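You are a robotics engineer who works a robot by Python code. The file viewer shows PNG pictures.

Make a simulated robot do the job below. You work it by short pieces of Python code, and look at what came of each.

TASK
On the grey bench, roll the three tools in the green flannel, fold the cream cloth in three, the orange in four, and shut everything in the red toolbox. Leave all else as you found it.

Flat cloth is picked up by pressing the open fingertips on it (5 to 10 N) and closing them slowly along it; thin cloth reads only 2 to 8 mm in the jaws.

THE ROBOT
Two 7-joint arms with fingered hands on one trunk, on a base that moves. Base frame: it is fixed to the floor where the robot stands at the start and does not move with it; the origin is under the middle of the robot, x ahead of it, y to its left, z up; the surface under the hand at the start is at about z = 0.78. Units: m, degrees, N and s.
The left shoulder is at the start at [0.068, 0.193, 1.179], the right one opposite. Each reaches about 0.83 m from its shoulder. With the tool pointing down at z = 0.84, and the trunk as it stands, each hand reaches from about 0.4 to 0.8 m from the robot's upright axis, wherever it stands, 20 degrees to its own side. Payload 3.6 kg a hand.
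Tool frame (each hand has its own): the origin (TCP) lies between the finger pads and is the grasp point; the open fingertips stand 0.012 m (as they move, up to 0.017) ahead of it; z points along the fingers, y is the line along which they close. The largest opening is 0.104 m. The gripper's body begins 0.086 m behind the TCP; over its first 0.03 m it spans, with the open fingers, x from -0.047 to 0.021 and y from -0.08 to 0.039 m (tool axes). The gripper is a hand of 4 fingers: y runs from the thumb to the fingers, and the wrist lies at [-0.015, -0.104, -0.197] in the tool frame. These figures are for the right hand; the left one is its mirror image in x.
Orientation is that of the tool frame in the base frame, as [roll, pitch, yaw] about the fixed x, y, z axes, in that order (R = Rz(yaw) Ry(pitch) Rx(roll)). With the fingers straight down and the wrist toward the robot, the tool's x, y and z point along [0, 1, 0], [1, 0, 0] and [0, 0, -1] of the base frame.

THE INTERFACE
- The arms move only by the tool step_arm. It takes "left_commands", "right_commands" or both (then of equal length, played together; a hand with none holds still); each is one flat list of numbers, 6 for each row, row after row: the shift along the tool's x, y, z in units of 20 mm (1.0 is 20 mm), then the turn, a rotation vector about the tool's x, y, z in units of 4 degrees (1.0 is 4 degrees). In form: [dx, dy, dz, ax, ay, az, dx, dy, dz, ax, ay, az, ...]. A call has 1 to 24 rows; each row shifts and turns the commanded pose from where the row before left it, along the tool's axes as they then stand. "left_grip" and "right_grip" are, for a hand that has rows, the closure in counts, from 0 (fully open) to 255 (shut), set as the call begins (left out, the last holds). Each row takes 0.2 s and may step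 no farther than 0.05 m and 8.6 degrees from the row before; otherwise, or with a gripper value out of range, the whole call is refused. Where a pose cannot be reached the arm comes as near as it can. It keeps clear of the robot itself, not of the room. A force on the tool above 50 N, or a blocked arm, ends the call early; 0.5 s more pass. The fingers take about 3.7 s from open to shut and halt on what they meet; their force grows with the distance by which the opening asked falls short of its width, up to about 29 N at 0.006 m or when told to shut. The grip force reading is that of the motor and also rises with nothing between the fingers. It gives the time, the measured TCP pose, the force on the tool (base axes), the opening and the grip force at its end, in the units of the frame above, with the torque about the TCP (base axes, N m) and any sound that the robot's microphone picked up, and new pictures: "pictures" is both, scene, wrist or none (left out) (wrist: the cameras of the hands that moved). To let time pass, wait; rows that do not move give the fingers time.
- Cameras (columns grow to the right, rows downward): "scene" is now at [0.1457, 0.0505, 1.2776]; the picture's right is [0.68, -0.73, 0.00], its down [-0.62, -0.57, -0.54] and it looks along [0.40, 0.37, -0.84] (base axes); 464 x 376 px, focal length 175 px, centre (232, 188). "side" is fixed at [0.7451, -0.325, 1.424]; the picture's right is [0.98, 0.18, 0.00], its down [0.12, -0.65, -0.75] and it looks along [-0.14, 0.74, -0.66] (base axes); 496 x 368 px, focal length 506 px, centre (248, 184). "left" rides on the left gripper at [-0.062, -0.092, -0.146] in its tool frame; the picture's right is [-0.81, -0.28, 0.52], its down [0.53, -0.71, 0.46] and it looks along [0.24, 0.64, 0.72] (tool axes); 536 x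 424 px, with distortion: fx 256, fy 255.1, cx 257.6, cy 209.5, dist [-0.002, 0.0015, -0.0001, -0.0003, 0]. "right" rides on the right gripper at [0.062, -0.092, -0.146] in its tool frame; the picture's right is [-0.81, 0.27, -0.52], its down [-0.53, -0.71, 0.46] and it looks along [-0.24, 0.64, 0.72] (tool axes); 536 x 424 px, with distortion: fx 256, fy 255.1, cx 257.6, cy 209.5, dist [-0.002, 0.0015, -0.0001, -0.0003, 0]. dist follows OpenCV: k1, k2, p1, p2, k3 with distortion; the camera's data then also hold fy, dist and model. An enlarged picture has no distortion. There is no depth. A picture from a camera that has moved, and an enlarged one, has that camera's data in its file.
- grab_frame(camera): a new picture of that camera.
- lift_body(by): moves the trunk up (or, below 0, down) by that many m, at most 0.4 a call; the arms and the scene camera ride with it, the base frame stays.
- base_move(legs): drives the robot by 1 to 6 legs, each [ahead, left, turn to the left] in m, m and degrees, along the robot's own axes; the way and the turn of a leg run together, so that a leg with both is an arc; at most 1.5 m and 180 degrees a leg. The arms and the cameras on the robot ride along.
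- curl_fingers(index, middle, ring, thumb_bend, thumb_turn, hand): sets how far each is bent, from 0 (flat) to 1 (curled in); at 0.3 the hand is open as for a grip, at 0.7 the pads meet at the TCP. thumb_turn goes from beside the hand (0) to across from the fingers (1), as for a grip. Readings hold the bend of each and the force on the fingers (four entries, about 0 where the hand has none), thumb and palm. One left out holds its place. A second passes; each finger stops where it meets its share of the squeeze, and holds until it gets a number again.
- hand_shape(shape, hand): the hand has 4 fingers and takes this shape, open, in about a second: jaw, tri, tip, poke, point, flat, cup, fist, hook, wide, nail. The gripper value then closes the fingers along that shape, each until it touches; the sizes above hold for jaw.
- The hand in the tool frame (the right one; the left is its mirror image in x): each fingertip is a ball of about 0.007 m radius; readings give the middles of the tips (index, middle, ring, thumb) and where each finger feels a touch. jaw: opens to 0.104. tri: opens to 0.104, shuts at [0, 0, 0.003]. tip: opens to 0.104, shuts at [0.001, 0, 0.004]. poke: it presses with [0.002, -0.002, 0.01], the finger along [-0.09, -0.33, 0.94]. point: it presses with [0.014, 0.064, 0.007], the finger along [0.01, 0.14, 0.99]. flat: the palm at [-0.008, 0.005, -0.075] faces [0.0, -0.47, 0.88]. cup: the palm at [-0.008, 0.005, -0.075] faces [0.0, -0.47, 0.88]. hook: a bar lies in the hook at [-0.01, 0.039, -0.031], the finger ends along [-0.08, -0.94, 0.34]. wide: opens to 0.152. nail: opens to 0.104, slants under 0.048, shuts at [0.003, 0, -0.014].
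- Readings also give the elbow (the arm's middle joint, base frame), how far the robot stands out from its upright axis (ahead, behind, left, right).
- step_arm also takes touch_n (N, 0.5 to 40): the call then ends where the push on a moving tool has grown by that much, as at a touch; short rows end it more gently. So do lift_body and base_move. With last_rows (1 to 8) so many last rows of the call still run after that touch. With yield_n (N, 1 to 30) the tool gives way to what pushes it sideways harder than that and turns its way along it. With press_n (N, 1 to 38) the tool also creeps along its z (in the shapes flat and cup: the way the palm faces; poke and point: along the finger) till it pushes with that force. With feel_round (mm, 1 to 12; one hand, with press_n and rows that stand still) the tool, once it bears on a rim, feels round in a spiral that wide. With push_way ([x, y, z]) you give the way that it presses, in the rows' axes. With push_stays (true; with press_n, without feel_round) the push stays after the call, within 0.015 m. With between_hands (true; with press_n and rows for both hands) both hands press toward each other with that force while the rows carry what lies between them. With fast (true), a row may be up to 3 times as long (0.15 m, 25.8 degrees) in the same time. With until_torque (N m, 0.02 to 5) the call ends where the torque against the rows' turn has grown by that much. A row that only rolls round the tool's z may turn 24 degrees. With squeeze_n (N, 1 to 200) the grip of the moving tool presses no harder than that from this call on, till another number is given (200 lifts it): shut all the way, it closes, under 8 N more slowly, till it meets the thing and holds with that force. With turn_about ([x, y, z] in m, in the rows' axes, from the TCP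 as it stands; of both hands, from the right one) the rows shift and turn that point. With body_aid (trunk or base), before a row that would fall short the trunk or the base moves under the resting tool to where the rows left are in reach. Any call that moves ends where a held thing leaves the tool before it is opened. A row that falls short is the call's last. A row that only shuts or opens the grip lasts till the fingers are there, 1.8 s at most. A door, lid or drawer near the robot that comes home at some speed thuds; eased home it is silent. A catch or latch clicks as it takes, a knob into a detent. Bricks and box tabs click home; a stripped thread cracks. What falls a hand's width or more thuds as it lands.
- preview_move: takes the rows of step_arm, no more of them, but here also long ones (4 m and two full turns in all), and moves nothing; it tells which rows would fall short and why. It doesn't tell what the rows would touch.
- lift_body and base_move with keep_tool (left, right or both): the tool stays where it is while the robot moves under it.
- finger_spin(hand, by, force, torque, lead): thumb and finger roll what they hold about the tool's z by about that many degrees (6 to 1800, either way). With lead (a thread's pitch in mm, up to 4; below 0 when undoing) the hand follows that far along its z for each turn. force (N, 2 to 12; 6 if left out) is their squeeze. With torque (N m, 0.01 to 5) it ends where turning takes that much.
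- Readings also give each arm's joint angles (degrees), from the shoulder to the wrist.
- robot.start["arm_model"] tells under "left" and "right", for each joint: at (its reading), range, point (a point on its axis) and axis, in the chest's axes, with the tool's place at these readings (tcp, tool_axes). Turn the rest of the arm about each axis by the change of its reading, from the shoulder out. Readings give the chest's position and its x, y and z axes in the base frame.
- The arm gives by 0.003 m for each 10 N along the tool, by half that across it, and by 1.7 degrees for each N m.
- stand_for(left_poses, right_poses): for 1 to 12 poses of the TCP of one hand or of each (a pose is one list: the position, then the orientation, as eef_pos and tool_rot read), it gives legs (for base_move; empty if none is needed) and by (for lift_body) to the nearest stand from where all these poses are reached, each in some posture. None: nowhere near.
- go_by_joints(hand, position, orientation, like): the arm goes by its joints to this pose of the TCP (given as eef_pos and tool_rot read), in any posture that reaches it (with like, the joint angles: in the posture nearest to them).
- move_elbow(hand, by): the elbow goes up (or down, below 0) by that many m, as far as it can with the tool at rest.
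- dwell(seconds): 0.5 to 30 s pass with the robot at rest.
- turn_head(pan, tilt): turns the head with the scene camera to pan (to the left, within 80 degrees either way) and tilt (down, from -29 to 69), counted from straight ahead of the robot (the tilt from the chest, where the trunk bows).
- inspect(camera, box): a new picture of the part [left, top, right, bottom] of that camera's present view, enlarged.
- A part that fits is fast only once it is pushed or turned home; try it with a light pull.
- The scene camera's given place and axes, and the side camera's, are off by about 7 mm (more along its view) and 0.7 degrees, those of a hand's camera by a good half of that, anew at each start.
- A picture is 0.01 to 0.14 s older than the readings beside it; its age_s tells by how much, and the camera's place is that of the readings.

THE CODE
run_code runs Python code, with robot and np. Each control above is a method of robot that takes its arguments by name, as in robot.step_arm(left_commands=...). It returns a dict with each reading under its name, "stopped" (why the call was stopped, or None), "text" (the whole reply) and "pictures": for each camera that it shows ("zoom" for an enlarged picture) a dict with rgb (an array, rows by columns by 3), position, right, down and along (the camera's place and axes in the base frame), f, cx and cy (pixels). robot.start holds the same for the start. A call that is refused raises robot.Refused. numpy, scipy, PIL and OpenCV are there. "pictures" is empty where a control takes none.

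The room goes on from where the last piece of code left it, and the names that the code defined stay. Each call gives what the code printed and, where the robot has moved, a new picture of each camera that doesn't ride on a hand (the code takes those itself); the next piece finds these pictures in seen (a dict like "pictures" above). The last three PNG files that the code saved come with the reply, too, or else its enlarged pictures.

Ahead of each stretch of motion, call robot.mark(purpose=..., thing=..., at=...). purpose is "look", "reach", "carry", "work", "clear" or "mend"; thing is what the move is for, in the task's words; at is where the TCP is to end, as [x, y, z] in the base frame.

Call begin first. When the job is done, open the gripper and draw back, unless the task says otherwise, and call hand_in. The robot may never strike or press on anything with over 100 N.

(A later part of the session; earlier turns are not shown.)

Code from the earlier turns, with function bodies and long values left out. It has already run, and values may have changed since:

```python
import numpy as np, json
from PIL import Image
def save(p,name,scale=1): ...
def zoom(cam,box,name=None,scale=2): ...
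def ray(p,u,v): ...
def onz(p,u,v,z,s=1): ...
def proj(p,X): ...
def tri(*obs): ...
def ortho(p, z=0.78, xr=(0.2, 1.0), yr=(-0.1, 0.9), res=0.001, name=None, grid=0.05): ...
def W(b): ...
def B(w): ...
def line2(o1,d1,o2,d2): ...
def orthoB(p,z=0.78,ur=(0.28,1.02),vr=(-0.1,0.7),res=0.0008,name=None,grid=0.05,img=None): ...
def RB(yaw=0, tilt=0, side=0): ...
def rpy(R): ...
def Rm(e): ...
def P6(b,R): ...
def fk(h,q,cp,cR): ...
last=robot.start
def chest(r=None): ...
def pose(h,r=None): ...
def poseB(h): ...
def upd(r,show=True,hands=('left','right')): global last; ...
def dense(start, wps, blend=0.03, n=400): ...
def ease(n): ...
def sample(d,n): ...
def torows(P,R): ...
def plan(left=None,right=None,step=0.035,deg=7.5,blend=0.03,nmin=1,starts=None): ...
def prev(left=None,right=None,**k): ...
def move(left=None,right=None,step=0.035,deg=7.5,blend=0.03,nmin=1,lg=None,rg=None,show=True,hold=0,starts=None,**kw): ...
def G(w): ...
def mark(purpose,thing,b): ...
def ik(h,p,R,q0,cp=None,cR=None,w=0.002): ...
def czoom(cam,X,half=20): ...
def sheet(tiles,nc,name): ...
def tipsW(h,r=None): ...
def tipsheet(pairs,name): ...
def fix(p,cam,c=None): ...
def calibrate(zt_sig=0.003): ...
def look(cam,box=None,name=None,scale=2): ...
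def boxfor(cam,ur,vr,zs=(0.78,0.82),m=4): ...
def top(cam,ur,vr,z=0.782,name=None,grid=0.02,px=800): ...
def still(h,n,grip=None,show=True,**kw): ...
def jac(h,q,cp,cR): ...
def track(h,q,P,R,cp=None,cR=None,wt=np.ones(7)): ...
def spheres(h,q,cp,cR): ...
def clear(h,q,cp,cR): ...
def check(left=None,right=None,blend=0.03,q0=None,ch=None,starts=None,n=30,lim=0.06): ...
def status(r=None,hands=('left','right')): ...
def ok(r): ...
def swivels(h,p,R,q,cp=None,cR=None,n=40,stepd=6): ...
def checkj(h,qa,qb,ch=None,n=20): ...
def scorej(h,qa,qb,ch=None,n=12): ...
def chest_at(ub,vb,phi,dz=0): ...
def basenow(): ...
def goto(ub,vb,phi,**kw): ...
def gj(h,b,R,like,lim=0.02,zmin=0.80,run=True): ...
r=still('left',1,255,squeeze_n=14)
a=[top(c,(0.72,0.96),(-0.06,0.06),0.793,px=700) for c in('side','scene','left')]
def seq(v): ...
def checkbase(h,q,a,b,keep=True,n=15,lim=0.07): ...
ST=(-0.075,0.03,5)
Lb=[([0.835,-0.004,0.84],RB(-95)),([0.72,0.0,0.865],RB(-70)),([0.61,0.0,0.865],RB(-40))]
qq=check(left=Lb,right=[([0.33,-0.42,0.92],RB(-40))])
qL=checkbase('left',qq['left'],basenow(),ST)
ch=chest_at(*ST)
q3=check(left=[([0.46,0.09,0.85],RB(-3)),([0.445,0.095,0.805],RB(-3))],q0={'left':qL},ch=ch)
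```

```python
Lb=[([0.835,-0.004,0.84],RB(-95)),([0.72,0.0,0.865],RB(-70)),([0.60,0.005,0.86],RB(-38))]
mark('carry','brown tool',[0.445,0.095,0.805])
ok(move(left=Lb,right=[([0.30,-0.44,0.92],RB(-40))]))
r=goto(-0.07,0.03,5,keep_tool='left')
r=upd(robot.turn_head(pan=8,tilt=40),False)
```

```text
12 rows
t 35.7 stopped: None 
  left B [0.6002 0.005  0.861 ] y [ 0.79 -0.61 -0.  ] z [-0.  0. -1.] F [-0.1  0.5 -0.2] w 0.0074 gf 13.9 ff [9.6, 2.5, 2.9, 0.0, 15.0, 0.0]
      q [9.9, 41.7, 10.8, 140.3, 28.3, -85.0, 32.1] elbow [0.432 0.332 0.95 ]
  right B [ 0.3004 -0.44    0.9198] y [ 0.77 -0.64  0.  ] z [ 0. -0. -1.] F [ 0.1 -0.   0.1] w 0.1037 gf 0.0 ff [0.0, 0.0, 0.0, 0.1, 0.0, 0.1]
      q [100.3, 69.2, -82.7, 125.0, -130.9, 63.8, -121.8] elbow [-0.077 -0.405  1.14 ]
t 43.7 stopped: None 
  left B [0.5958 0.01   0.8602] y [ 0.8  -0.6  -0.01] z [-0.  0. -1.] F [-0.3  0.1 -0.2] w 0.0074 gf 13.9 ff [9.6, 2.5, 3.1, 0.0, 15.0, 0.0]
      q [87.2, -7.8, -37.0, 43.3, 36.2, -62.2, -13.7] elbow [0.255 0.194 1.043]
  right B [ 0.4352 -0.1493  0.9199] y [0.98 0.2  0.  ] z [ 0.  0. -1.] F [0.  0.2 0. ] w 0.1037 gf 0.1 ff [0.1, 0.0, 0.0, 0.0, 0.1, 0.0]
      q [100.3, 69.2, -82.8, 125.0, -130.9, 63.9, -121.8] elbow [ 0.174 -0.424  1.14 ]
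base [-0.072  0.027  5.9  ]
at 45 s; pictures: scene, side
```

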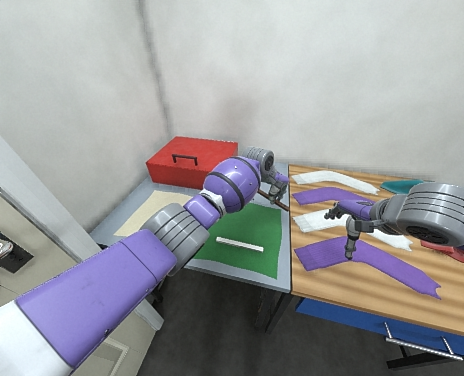

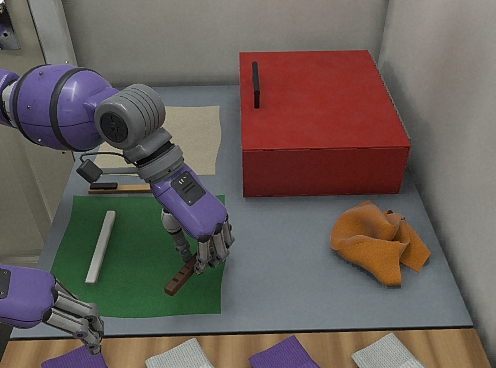

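```python
L=[([0.47,0.085,0.845],RB(-7,-10)),([0.452,0.095,0.815],RB(-4.4,-15))]
check(left=L)
ok(move(left=L))
a=[top(c,(0.39,0.49),(0.0,0.22),0.812,px=900) for c in('side','left','scene')]
Image.fromarray(np.vstack(a)).save('a.png')
look('side',[60,190,170,300],'b.png');
```

```text
left end q [ 64.   6. -38.  89.  17. -95.  29.] elbow [0.174 0.263 0.94 ] margins [ 83.  15. 108.  41. 128.  20. 143.] {}
8 rows
t 47.1 stopped: None 
  left B [0.4514 0.0947 0.8147] y [ 0.96 -0.07 -0.26] z [-0.26  0.02 -0.97] F [-0.2  0.1 -0.1] w 0.0066 gf 14.2 ff [9.5, 2.4, 2.8, 0.1, 14.7, 0.0]
      q [67.6, 11.0, -45.1, 89.7, 23.5, -92.4, 35.0] elbow [0.184 0.286 0.954]
at 47 s; pictures: scene, side, a.png, b.png
```

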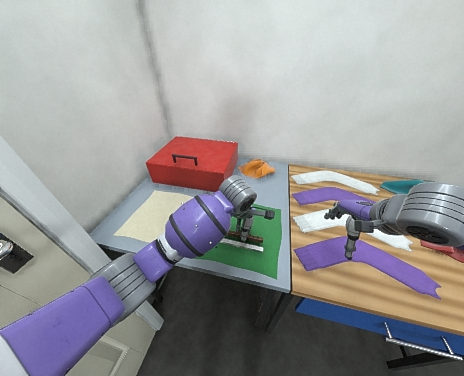

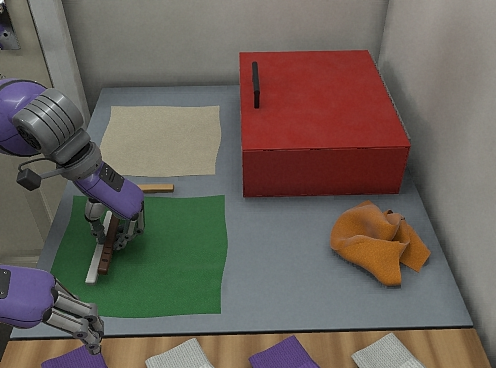

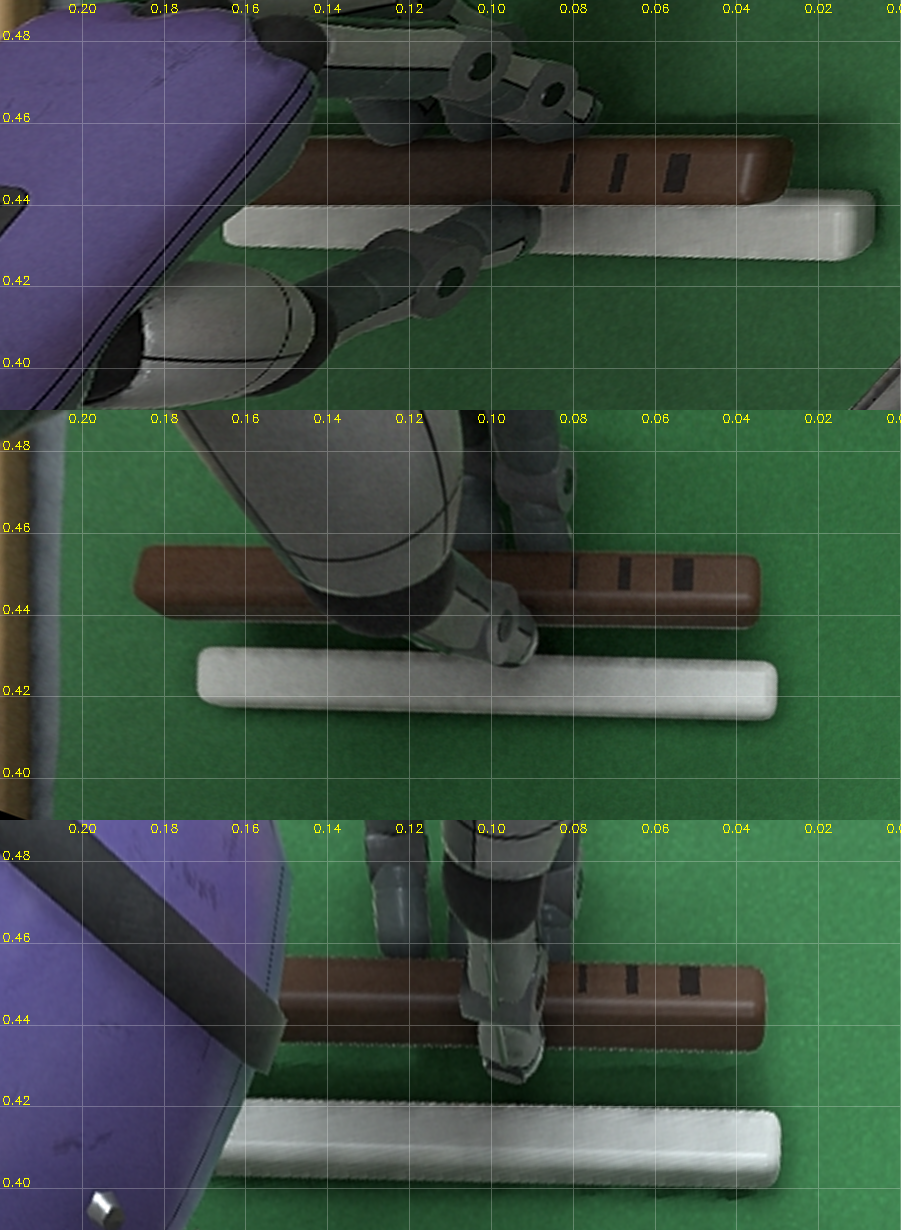

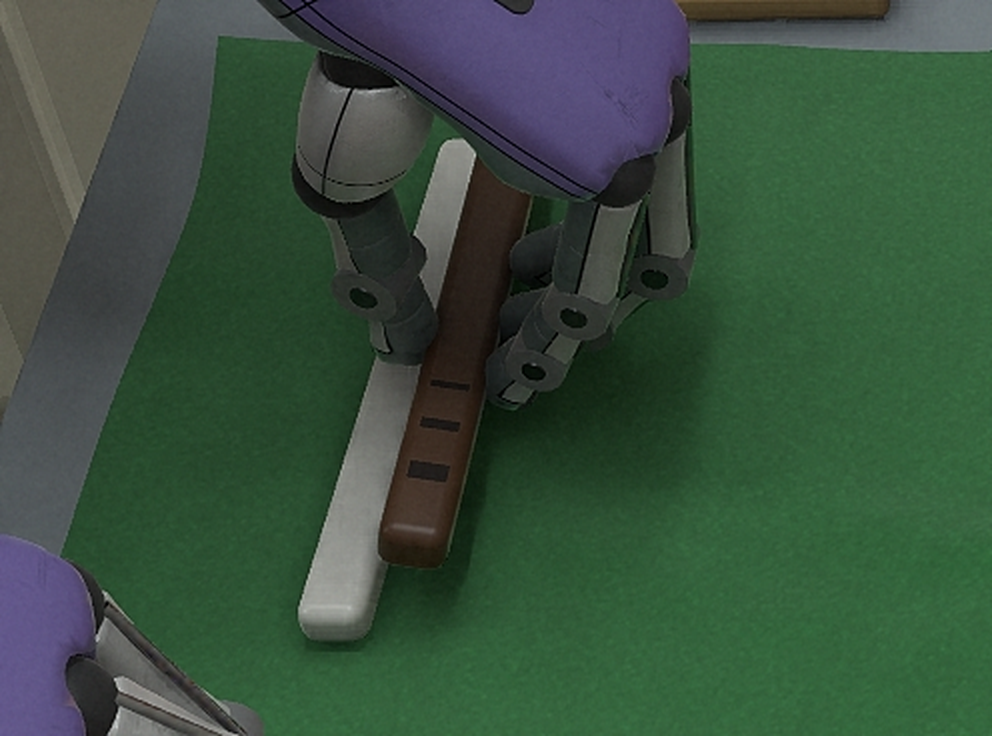

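```python
ok(move(left=[([0.4505,0.094,0.802],RB(-4.8,-15))],step=0.008))
mark('clear','brown tool',[0.45,0.11,0.85])
ok(still('left',1,G(0.024)))
L=[([0.45,0.098,0.835],RB(-8,-10)),([0.46,0.19,0.85],RB(-55)),([0.462,0.251,0.825],RB(-90))]
qq=check(left=L); check(left=[([0.462,0.251,0.793],RB(-90))],q0=qq)
a=[top(c,(0.39,0.49),(0.0,0.22),0.794,px=900) for c in('side','left','scene')]
Image.fromarray(np.vstack(a)).save('a.png')
```

```text
2 rows
t 47.9 stopped: None 
  left B [0.4509 0.0939 0.8025] y [ 0.96 -0.08 -0.26] z [-0.26  0.02 -0.97] F [-0.2 -0.1 -0.2] w 0.0066 gf 13.7 ff [9.6, 2.4, 2.8, 0.1, 14.8, 0.1]
      q [66.7, 11.1, -45.6, 88.6, 23.0, -90.5, 34.4] elbow [0.181 0.286 0.951]
t 49.3 stopped: None 
  left B [0.451  0.0944 0.8027] y [ 0.96 -0.08 -0.26] z [-0.26  0.02 -0.97] F [-0.4 -0.2  0.2] w 0.0246 gf 0.0 ff [0.0, 0.0, 0.1, 0.1, 0.1, 0.0]
      q [66.7, 11.1, -45.5, 88.6, 23.0, -90.5, 34.4] elbow [0.181 0.286 0.951]
left end q [ 78.  29. -40.  63.  84. -88. -79.] elbow [0.189 0.384 1.015] margins [ 92.  34. 102.  45.  80.  24.  93.] {'lever': (0.032, 'upper', 20)}
left end q [ 76.  28. -40.  58.  83. -86. -83.] elbow [0.189 0.375 1.007] margins [ 92.  51. 107.  56.  80.  27.  89.] {'lever': (0.044, 'upper', 0)}
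at 49 s; pictures: scene, side, a.png
```

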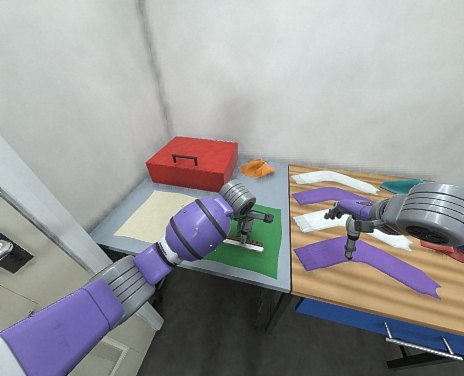

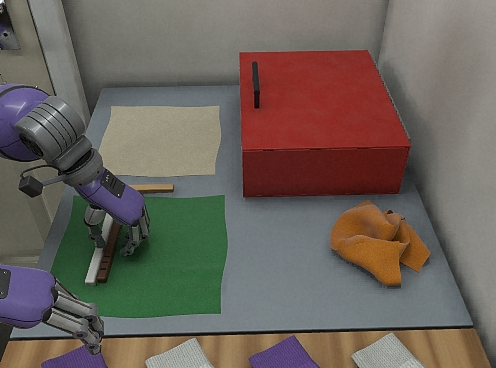

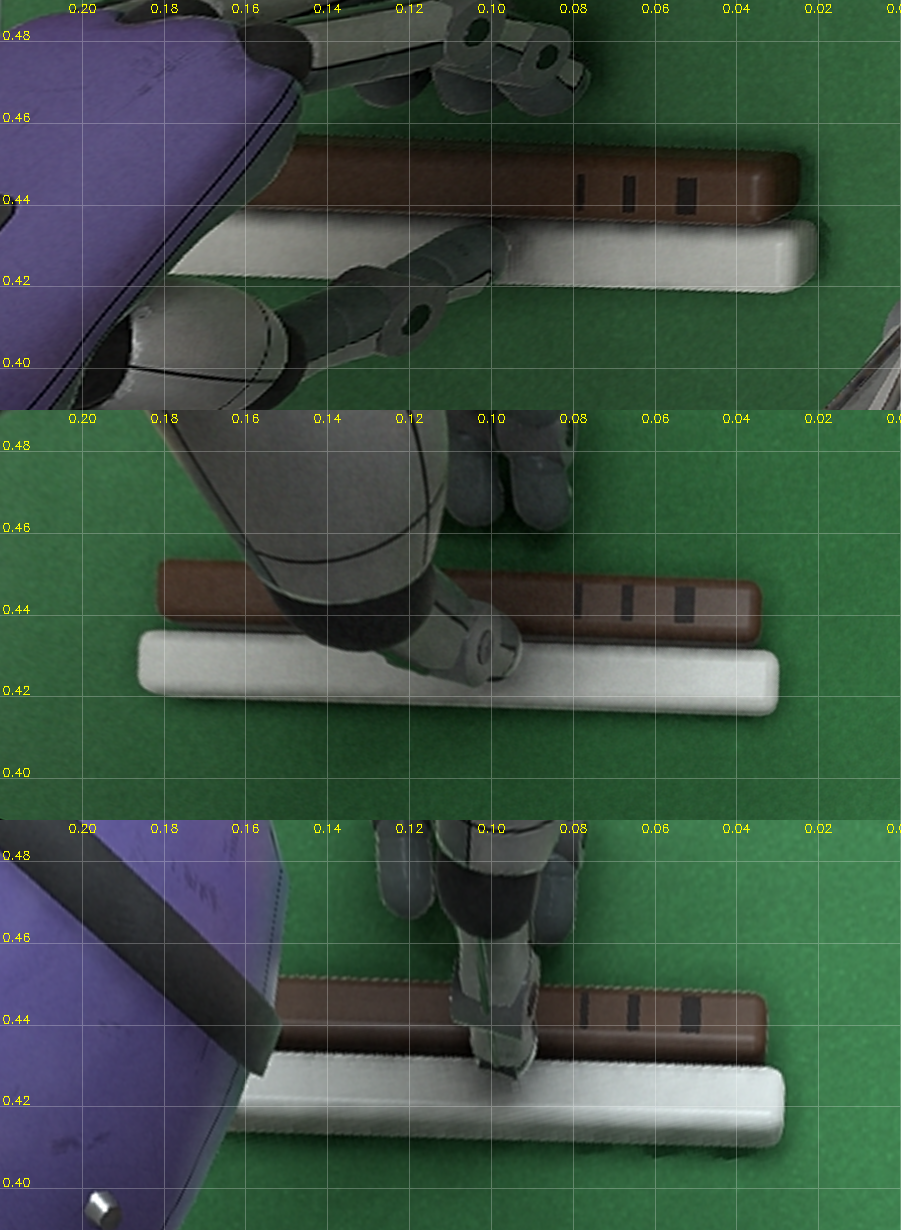

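```python
mark('reach','brush',[0.462,0.251,0.794])
L=[([0.45,0.098,0.835],RB(-8,-10)),([0.46,0.19,0.85],RB(-55)),([0.462,0.251,0.825],RB(-90,2)),([0.462,0.2505,0.808],RB(-90,2))]
ok(move(left=L,lg=G(0.029),blend=0.02))
a=[top(c,(0.35,0.55),(0.20,0.30),0.792,px=700) for c in('side','scene','left')]
Image.fromarray(np.hstack(a)).save('a.png')
print(B(tipsW('left')))
```

```text
16 rows
t 53.1 stopped: None 
  left B [0.4622 0.2501 0.8076] y [ 0.   -1.    0.03] z [-0.   -0.03 -1.  ] F [-0.2 -0.2 -0.1] w 0.0285 gf 0.0 ff [0.0, 0.0, 0.0, 0.0, 0.1, 0.0]
      q [76.6, 27.8, -38.6, 58.7, 83.7, -87.5, -82.5] elbow [0.189 0.377 1.009]
[[0.4555 0.2287 0.8045]
 [0.473  0.2278 0.8036]
 [0.49   0.2285 0.808 ]
 [0.4622 0.2718 0.804 ]]
at 53 s; pictures: scene, side, a.png
```

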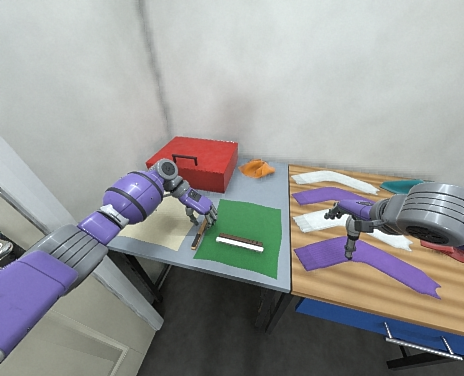

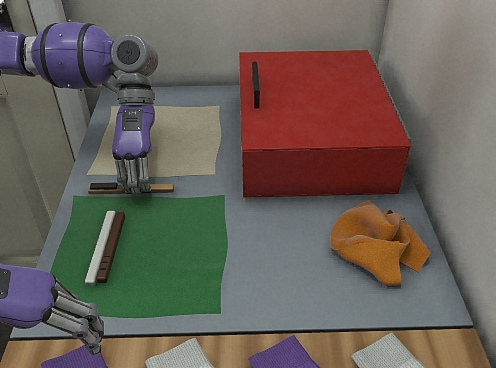

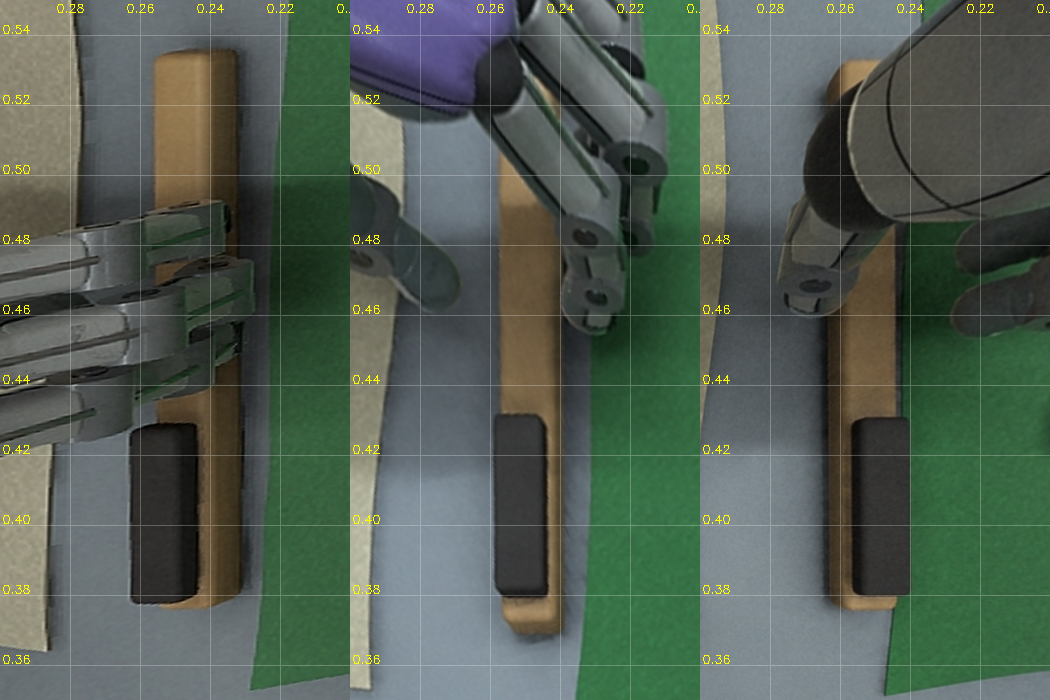

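```python
ok(move(left=[([0.462,0.2515,0.7935],RB(-90,3))],step=0.008))
r=ok(still('left',1,255,squeeze_n=12)); print(r.get('left_touch'))
a=[top(c,(0.35,0.55),(0.20,0.30),0.792,px=700) for c in('side','scene','left')]
Image.fromarray(np.hstack(a)).save('a.png')
```

```text
2 rows
t 53.9 stopped: None 
  left B [0.4619 0.2522 0.794 ] y [-0.   -1.    0.05] z [ 0.   -0.05 -1.  ] F [-0.5  0.2  1.7] w 0.0285 gf 0.0 ff [0.0, 0.0, 0.0, 0.0, 1.5, 0.0]
      q [75.8, 27.2, -38.0, 56.0, 84.2, -86.5, -85.7] elbow [0.188 0.374 1.005]
t 55.6 stopped: None 
  left B [0.462  0.2513 0.7945] y [-0.   -1.    0.05] z [ 0.01 -0.05 -1.  ] F [-0.2  0.   2.4] w 0.0078 gf 12.1 ff [7.7, 2.5, 3.2, 0.0, 12.9, 0.0]
      q [75.8, 27.2, -38.0, 56.3, 84.2, -86.5, -85.6] elbow [0.187 0.374 1.005]
[[-0.0056, 0.0048, 0.0041], [0.011, 0.0045, 0.002], [0.0281, 0.004, 0.0026], [0.0002, -0.0109, 0.0039]]
at 56 s; pictures: scene, side, a.png
```

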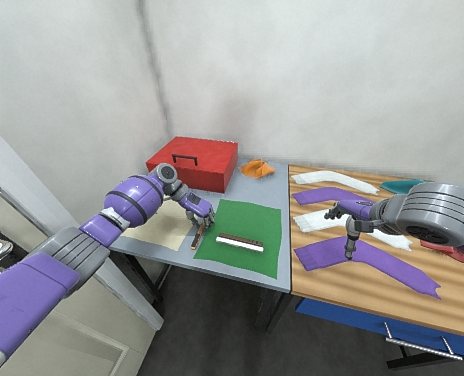

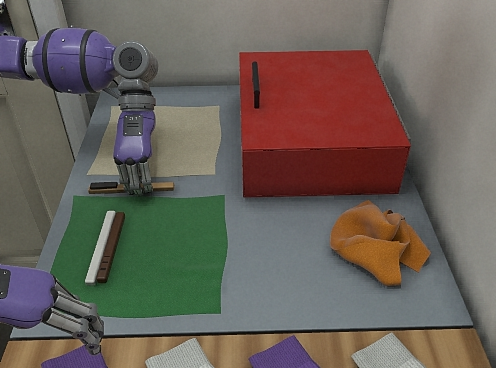

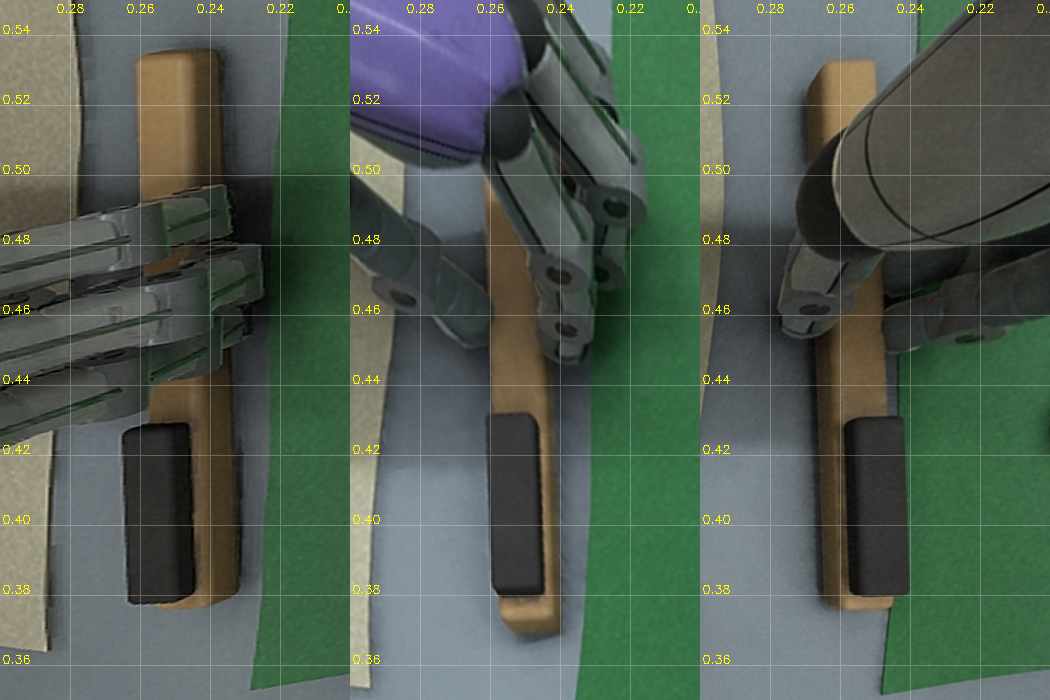

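```python
mark('carry','brush',[0.4375,0.1155,0.81])
L=[([0.463,0.248,0.83],RB(-90,2)),([0.46,0.18,0.85],RB(-50)),([0.439,0.117,0.835],RB(-5)),([0.4375,0.1155,0.8105],RB(-3.6))]
check(left=L)
ok(move(left=L,blend=0.02))
a=[top(c,(0.39,0.49),(0.0,0.22),0.807,px=900) for c in('side','left','scene')]
Image.fromarray(np.vstack(a)).save('a.png')
```

```text
left end q [ 55.  18. -43. 106.  11. -83.  37.] elbow [0.126 0.318 0.92 ] margins [ 93.  41. 104.  36.  80.  27.  86.] {'lever': (0.034, 'upper', 10)}
16 rows
t 59.3 stopped: None 
  left B [0.4381 0.115  0.8119] y [ 1.   -0.07 -0.  ] z [-0. -0. -1.] F [ 0.2 -0.5  2. ] w 0.007 gf 11.8 ff [6.9, 3.7, 5.2, 0.1, 11.6, 0.0]
      q [56.6, 18.8, -44.5, 105.8, 12.1, -83.1, 38.5] elbow [0.13  0.323 0.924]
at 59 s; pictures: scene, side, a.png
```

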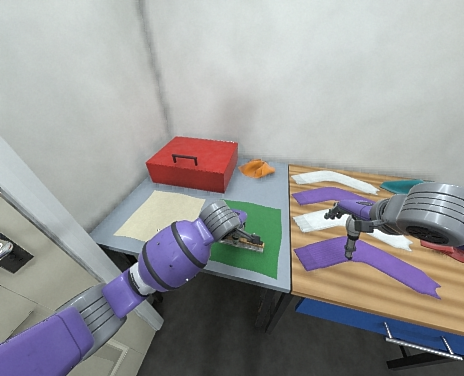

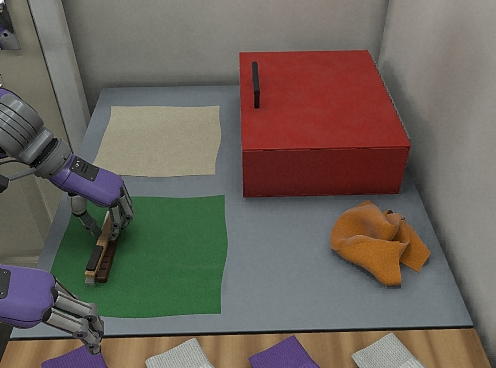

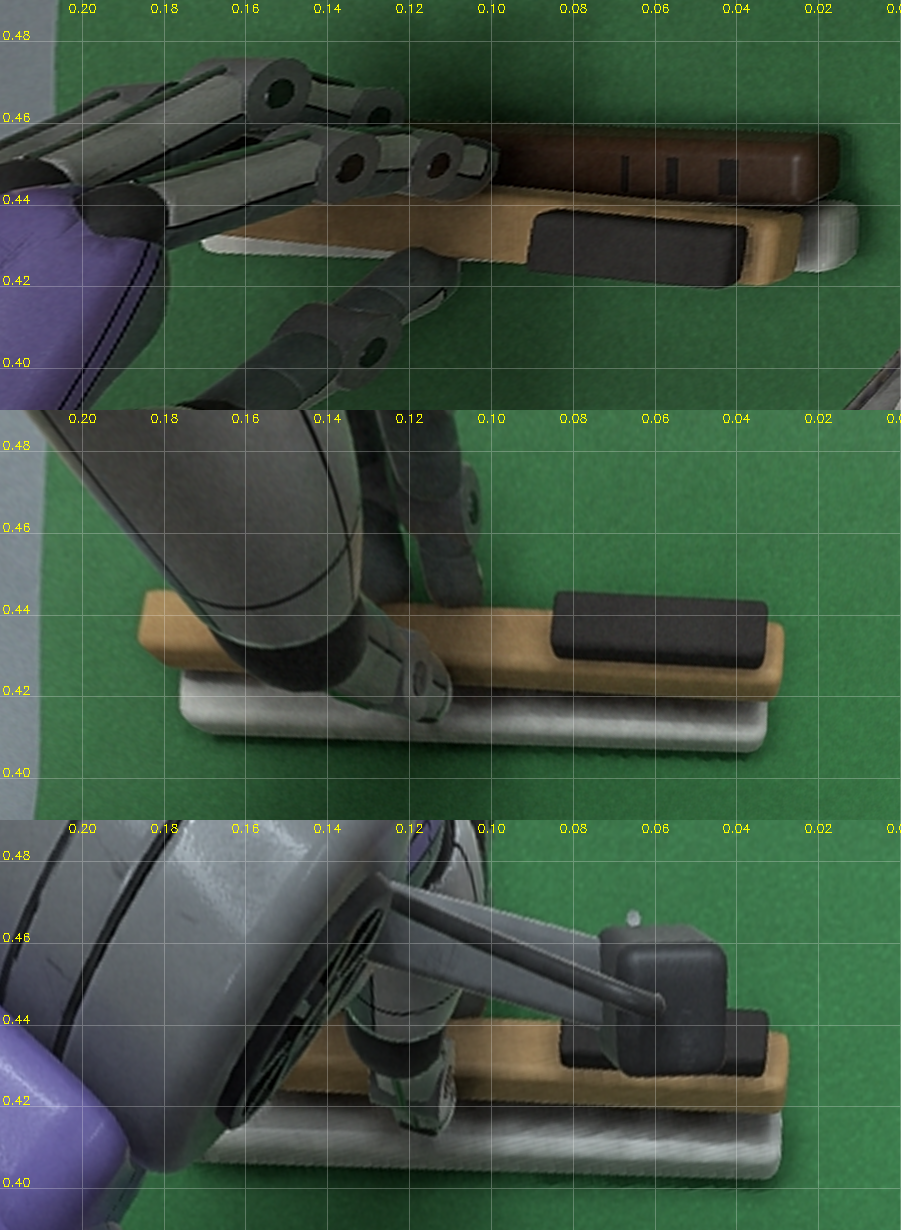

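```python
mark('clear','brush',[0.43,0.13,0.85])
ok(still('left',1,G(0.026)))
a=[top(c,(0.31,0.49),(-0.05,0.27),0.7825,px=1000) for c in('side','scene')]
Image.fromarray(np.vstack(a)).save('a.png')
def prevw(left=None,right=None):
    a={}
    for h,w in(('left',left),('right',right)):
        if w is None: continue
        p,R=pose(h); P=[p]+[W(b) for b,_ in w]; Rs=[R]+[r for _,r in w]
        a[h+'_commands']=torows(np.array(P),np.array(Rs)).ravel().tolist()
    r=robot.preview_move(**a); print([l for l in r['text'].split('\n') if 'fingertips' not in l]); return r
def seq(v): return [([0.38,v,0.85],RB(0)),([0.371,v,0.793],RB(0)),([0.40,v,0.83],RB(0,-10)),([0.46,v,0.82],RB(0,-25)),([0.52,v,0.86],RB(0)),([0.60,v,0.793],RB(0)),([0.50,v,0.93],RB(0,10)),([0.40,v,0.92],RB(0,15)),([0.31,v,0.83],RB(0,20))]
prevw(seq(0.205),seq(0.011))
check(left=seq(0.205),right=seq(0.011),n=60);
```

```text
t 60.6 stopped: None 
  left B [0.4377 0.1159 0.8105] y [ 1.   -0.06 -0.  ] z [-0. -0. -1.] F [-0.1 -0.1  0.1] w 0.0265 gf 0.1 ff [0.1, 0.0, 0.0, 0.0, 0.0, 0.0]
      q [56.4, 18.7, -44.4, 105.8, 11.8, -83.2, 38.9] elbow [0.129 0.322 0.924]
['every row is in reach']
left end q [ 20.  44. -36. 140. -14. -66.  54.] elbow [-0.053  0.428  0.94 ] margins [ 86.  36. 103.   4. 130.  19. 118.] {'lever': (0.018, 'upper', 54), 'box': (0.031, 'knuck', 34)}
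right end q [  83.   31. -108.  135. -190.  110.  -74.] elbow [ 0.252 -0.271  1.01 ] margins [ 69.  44.  39.   8. -26.   5.  50.] {}
at 61 s; pictures: scene, side, a.png
```

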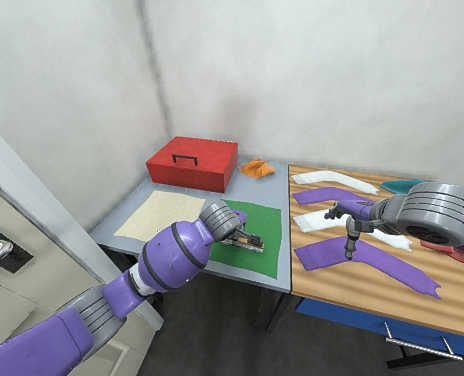

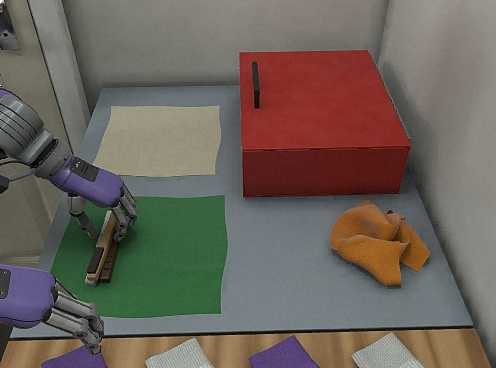

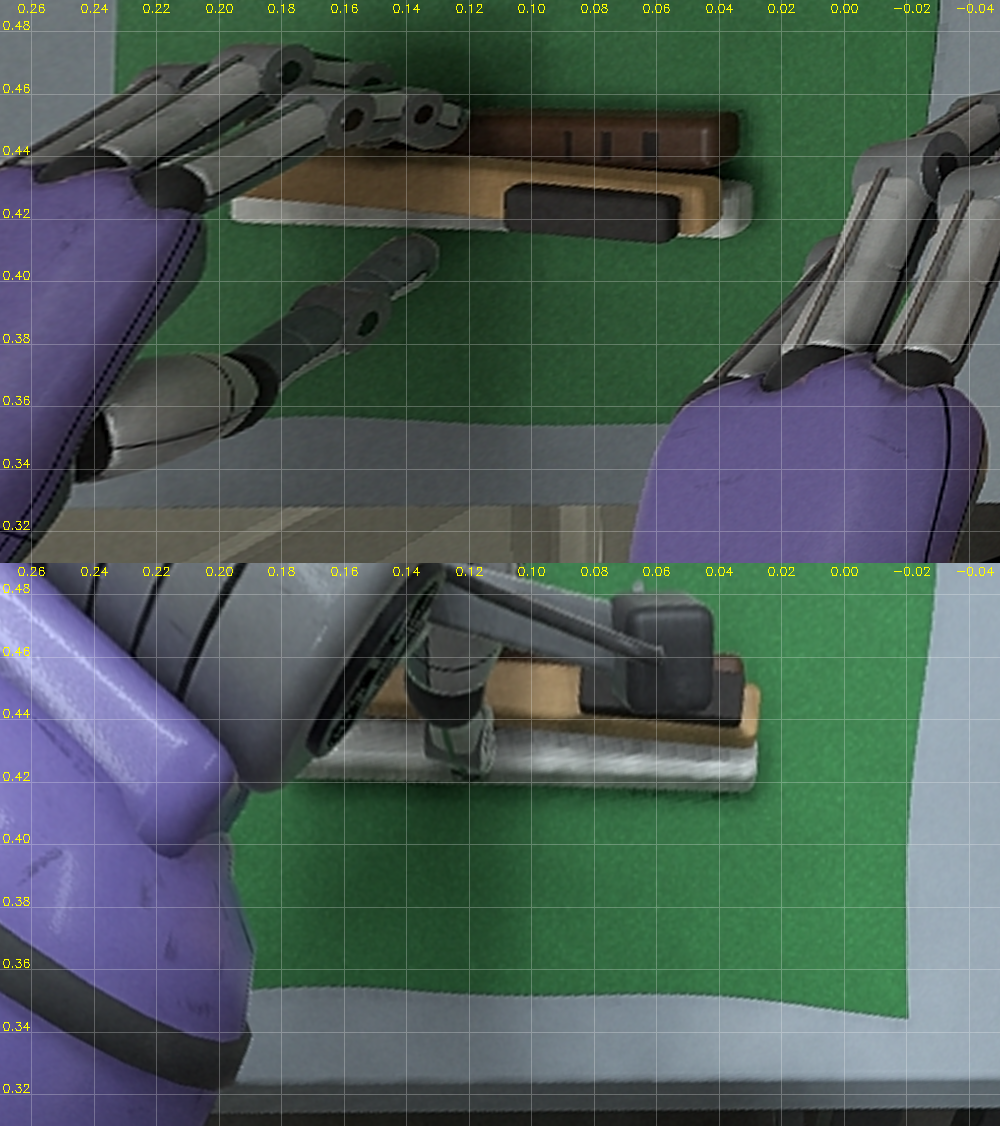

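```python
mark('reach','green flannel',[0.377,0.205,0.794])
L=[([0.436,0.122,0.84],RB(-3)),([0.385,0.2,0.835],RB(0,1)),([0.377,0.205,0.80],RB(0,1.5))]
Rr=[([0.41,-0.08,0.89],RB(5)),([0.378,0.008,0.84],RB(0,1)),([0.374,0.011,0.80],RB(0,1.5))]
ok(move(left=L,right=Rr,lg=G(0.029),rg=G(0.029),nmin=14,blend=0.02))
print(B(tipsW('left')),B(tipsW('right')))
look('side',[20,170,180,320],'a.png');look('scene',[185,205,295,285],'b.png');
```

```text
14 rows
t 63.9 stopped: None 
  left B [0.3772 0.2045 0.8002] y [ 1.   -0.    0.02] z [ 0.02 -0.   -1.  ] F [ 0.  -0.3  0.3] w 0.0285 gf 0.1 ff [0.1, 0.0, 0.0, 0.1, 0.1, 0.1]
      q [42.9, 34.6, -36.6, 120.8, 13.9, -79.0, 40.8] elbow [0.05  0.397 0.927]
  right B [0.3733 0.0116 0.8   ] y [1.   0.   0.03] z [ 0.03  0.   -1.  ] F [-0.1  0.   0. ] w 0.0273 gf 0.1 ff [0.1, 0.0, 0.1, 0.0, 0.0, 0.1]
      q [84.9, 35.4, -92.4, 121.0, -162.3, 88.6, -85.0] elbow [ 0.255 -0.291  1.031]
[[0.398  0.1981 0.7972]
 [0.3987 0.2157 0.7971]
 [0.3992 0.2315 0.8006]
 [0.355  0.205  0.7961]] [[ 0.3948  0.0174  0.7971]
 [ 0.3947  0.0001  0.796 ]
 [ 0.3959 -0.0153  0.8007]
 [ 0.3512  0.0116  0.7969]]
at 64 s; pictures: scene, side, a.png, b.png
```

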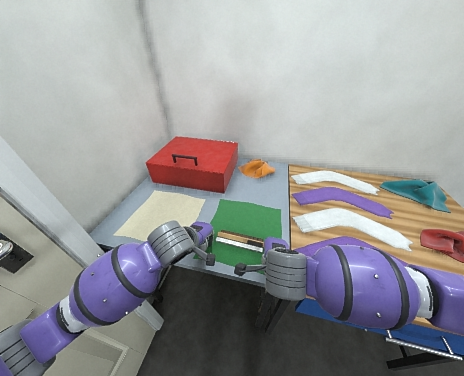

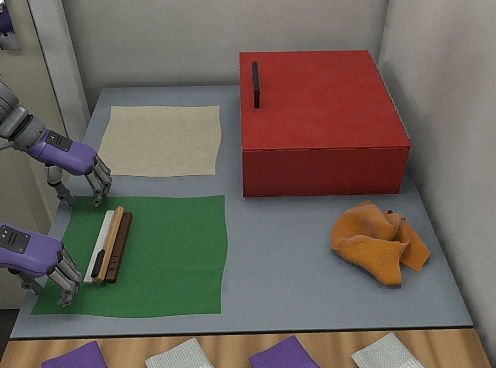

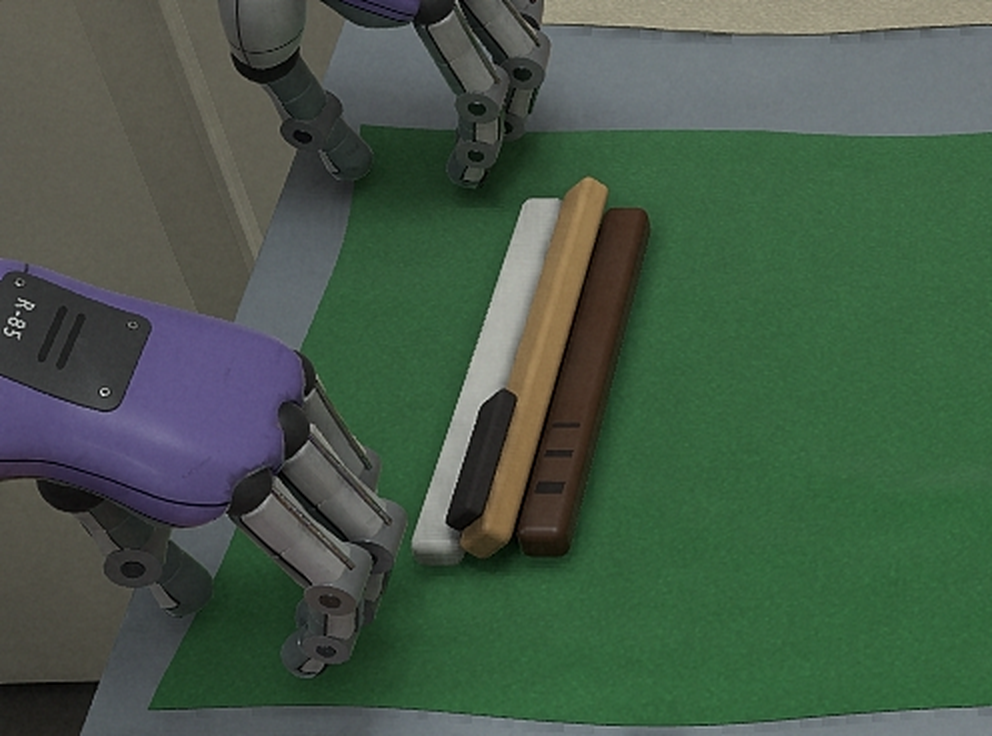

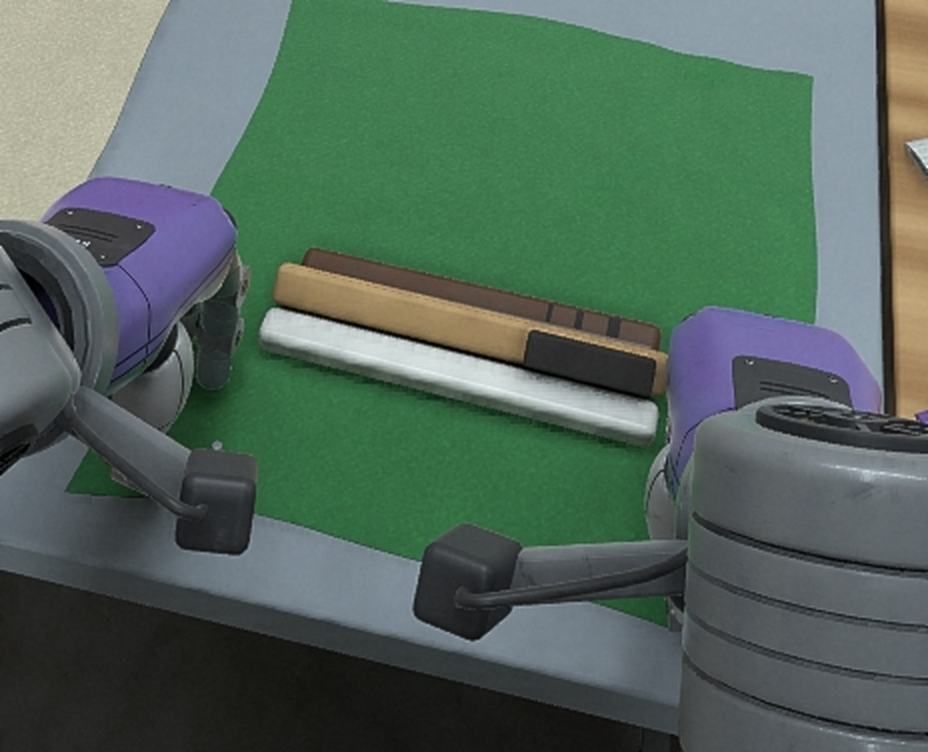

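```python
mark('work','green flannel',[0.39,0.205,0.792])
r=ok(still('both',3,press_n=7))
print(B(tipsW('left')),B(tipsW('right')))
rows=[0,0.11,0,0,0,0]*5+[0]*6*2
r=upd(robot.step_arm(left_commands=rows,right_commands=rows,left_grip=255,right_grip=255,press_n=7,squeeze_n=15))
print(B(tipsW('left')),B(tipsW('right')))
look('side',[20,170,180,320],'a.png');look('left',[170,170,370,330],'b.png');look('right',[166,170,366,330],'c.png');
```

```text
t 65.0 stopped: None 
  left B [0.3774 0.2049 0.7927] y [ 1.   -0.    0.02] z [ 0.02 -0.   -1.  ] F [-0.2  0.   2.3] w 0.0285 gf 0.1 ff [0.0, 0.1, 0.0, 0.0, 0.7, 0.0]
      q [42.3, 34.5, -36.8, 119.8, 13.3, -77.6, 40.8] elbow [0.047 0.396 0.926]
  right B [0.3739 0.0119 0.7928] y [1.   0.01 0.03] z [ 0.03  0.   -1.  ] F [-0.5 -0.5  4. ] w 0.0277 gf 0.1 ff [0.0, 0.1, 0.1, 0.1, 0.0, 0.0]
      q [84.3, 35.2, -92.8, 119.8, -162.9, 87.5, -84.9] elbow [ 0.254 -0.291  1.028]
[[0.3982 0.1985 0.7897]
 [0.3988 0.2161 0.7896]
 [0.3994 0.2319 0.7931]
 [0.3552 0.2053 0.7886]] [[ 0.3953  0.0177  0.7899]
 [ 0.3953  0.0004  0.7887]
 [ 0.3965 -0.015   0.7934]
 [ 0.3518  0.0119  0.7897]]
t 66.9 stopped: None 
  left B [0.3878 0.2037 0.7934] y [ 1.   -0.    0.02] z [ 0.02 -0.   -1.  ] F [-2.2 -0.5  7.2] w 0.0 gf 13.9 ff [0.1, 0.1, 0.1, 0.0, 9.6, 0.0]
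      q [43.9, 33.4, -36.8, 117.7, 14.0, -77.3, 40.0] elbow [0.055 0.392 0.926]
  right B [0.3848 0.0117 0.7926] y [1.   0.   0.03] z [ 0.03  0.   -1.  ] F [-0.4  0.8  6. ] w 0.0 gf 14.8 ff [0.0, 0.1, 0.0, 0.1, 0.1, 0.1]
      q [84.9, 35.1, -92.4, 117.9, -162.2, 85.9, -85.8] elbow [ 0.255 -0.29   1.031]
[[0.3911 0.1973 0.7894]
 [0.3893 0.2154 0.7899]
 [0.3878 0.2311 0.7921]
 [0.3814 0.204  0.788 ]] [[ 0.389   0.017   0.7885]
 [ 0.3846  0.0014  0.7884]
 [ 0.3855 -0.0163  0.7912]
 [ 0.3809  0.011   0.7884]]
at 67 s; pictures: scene, side, a.png, b.png, c.png
```

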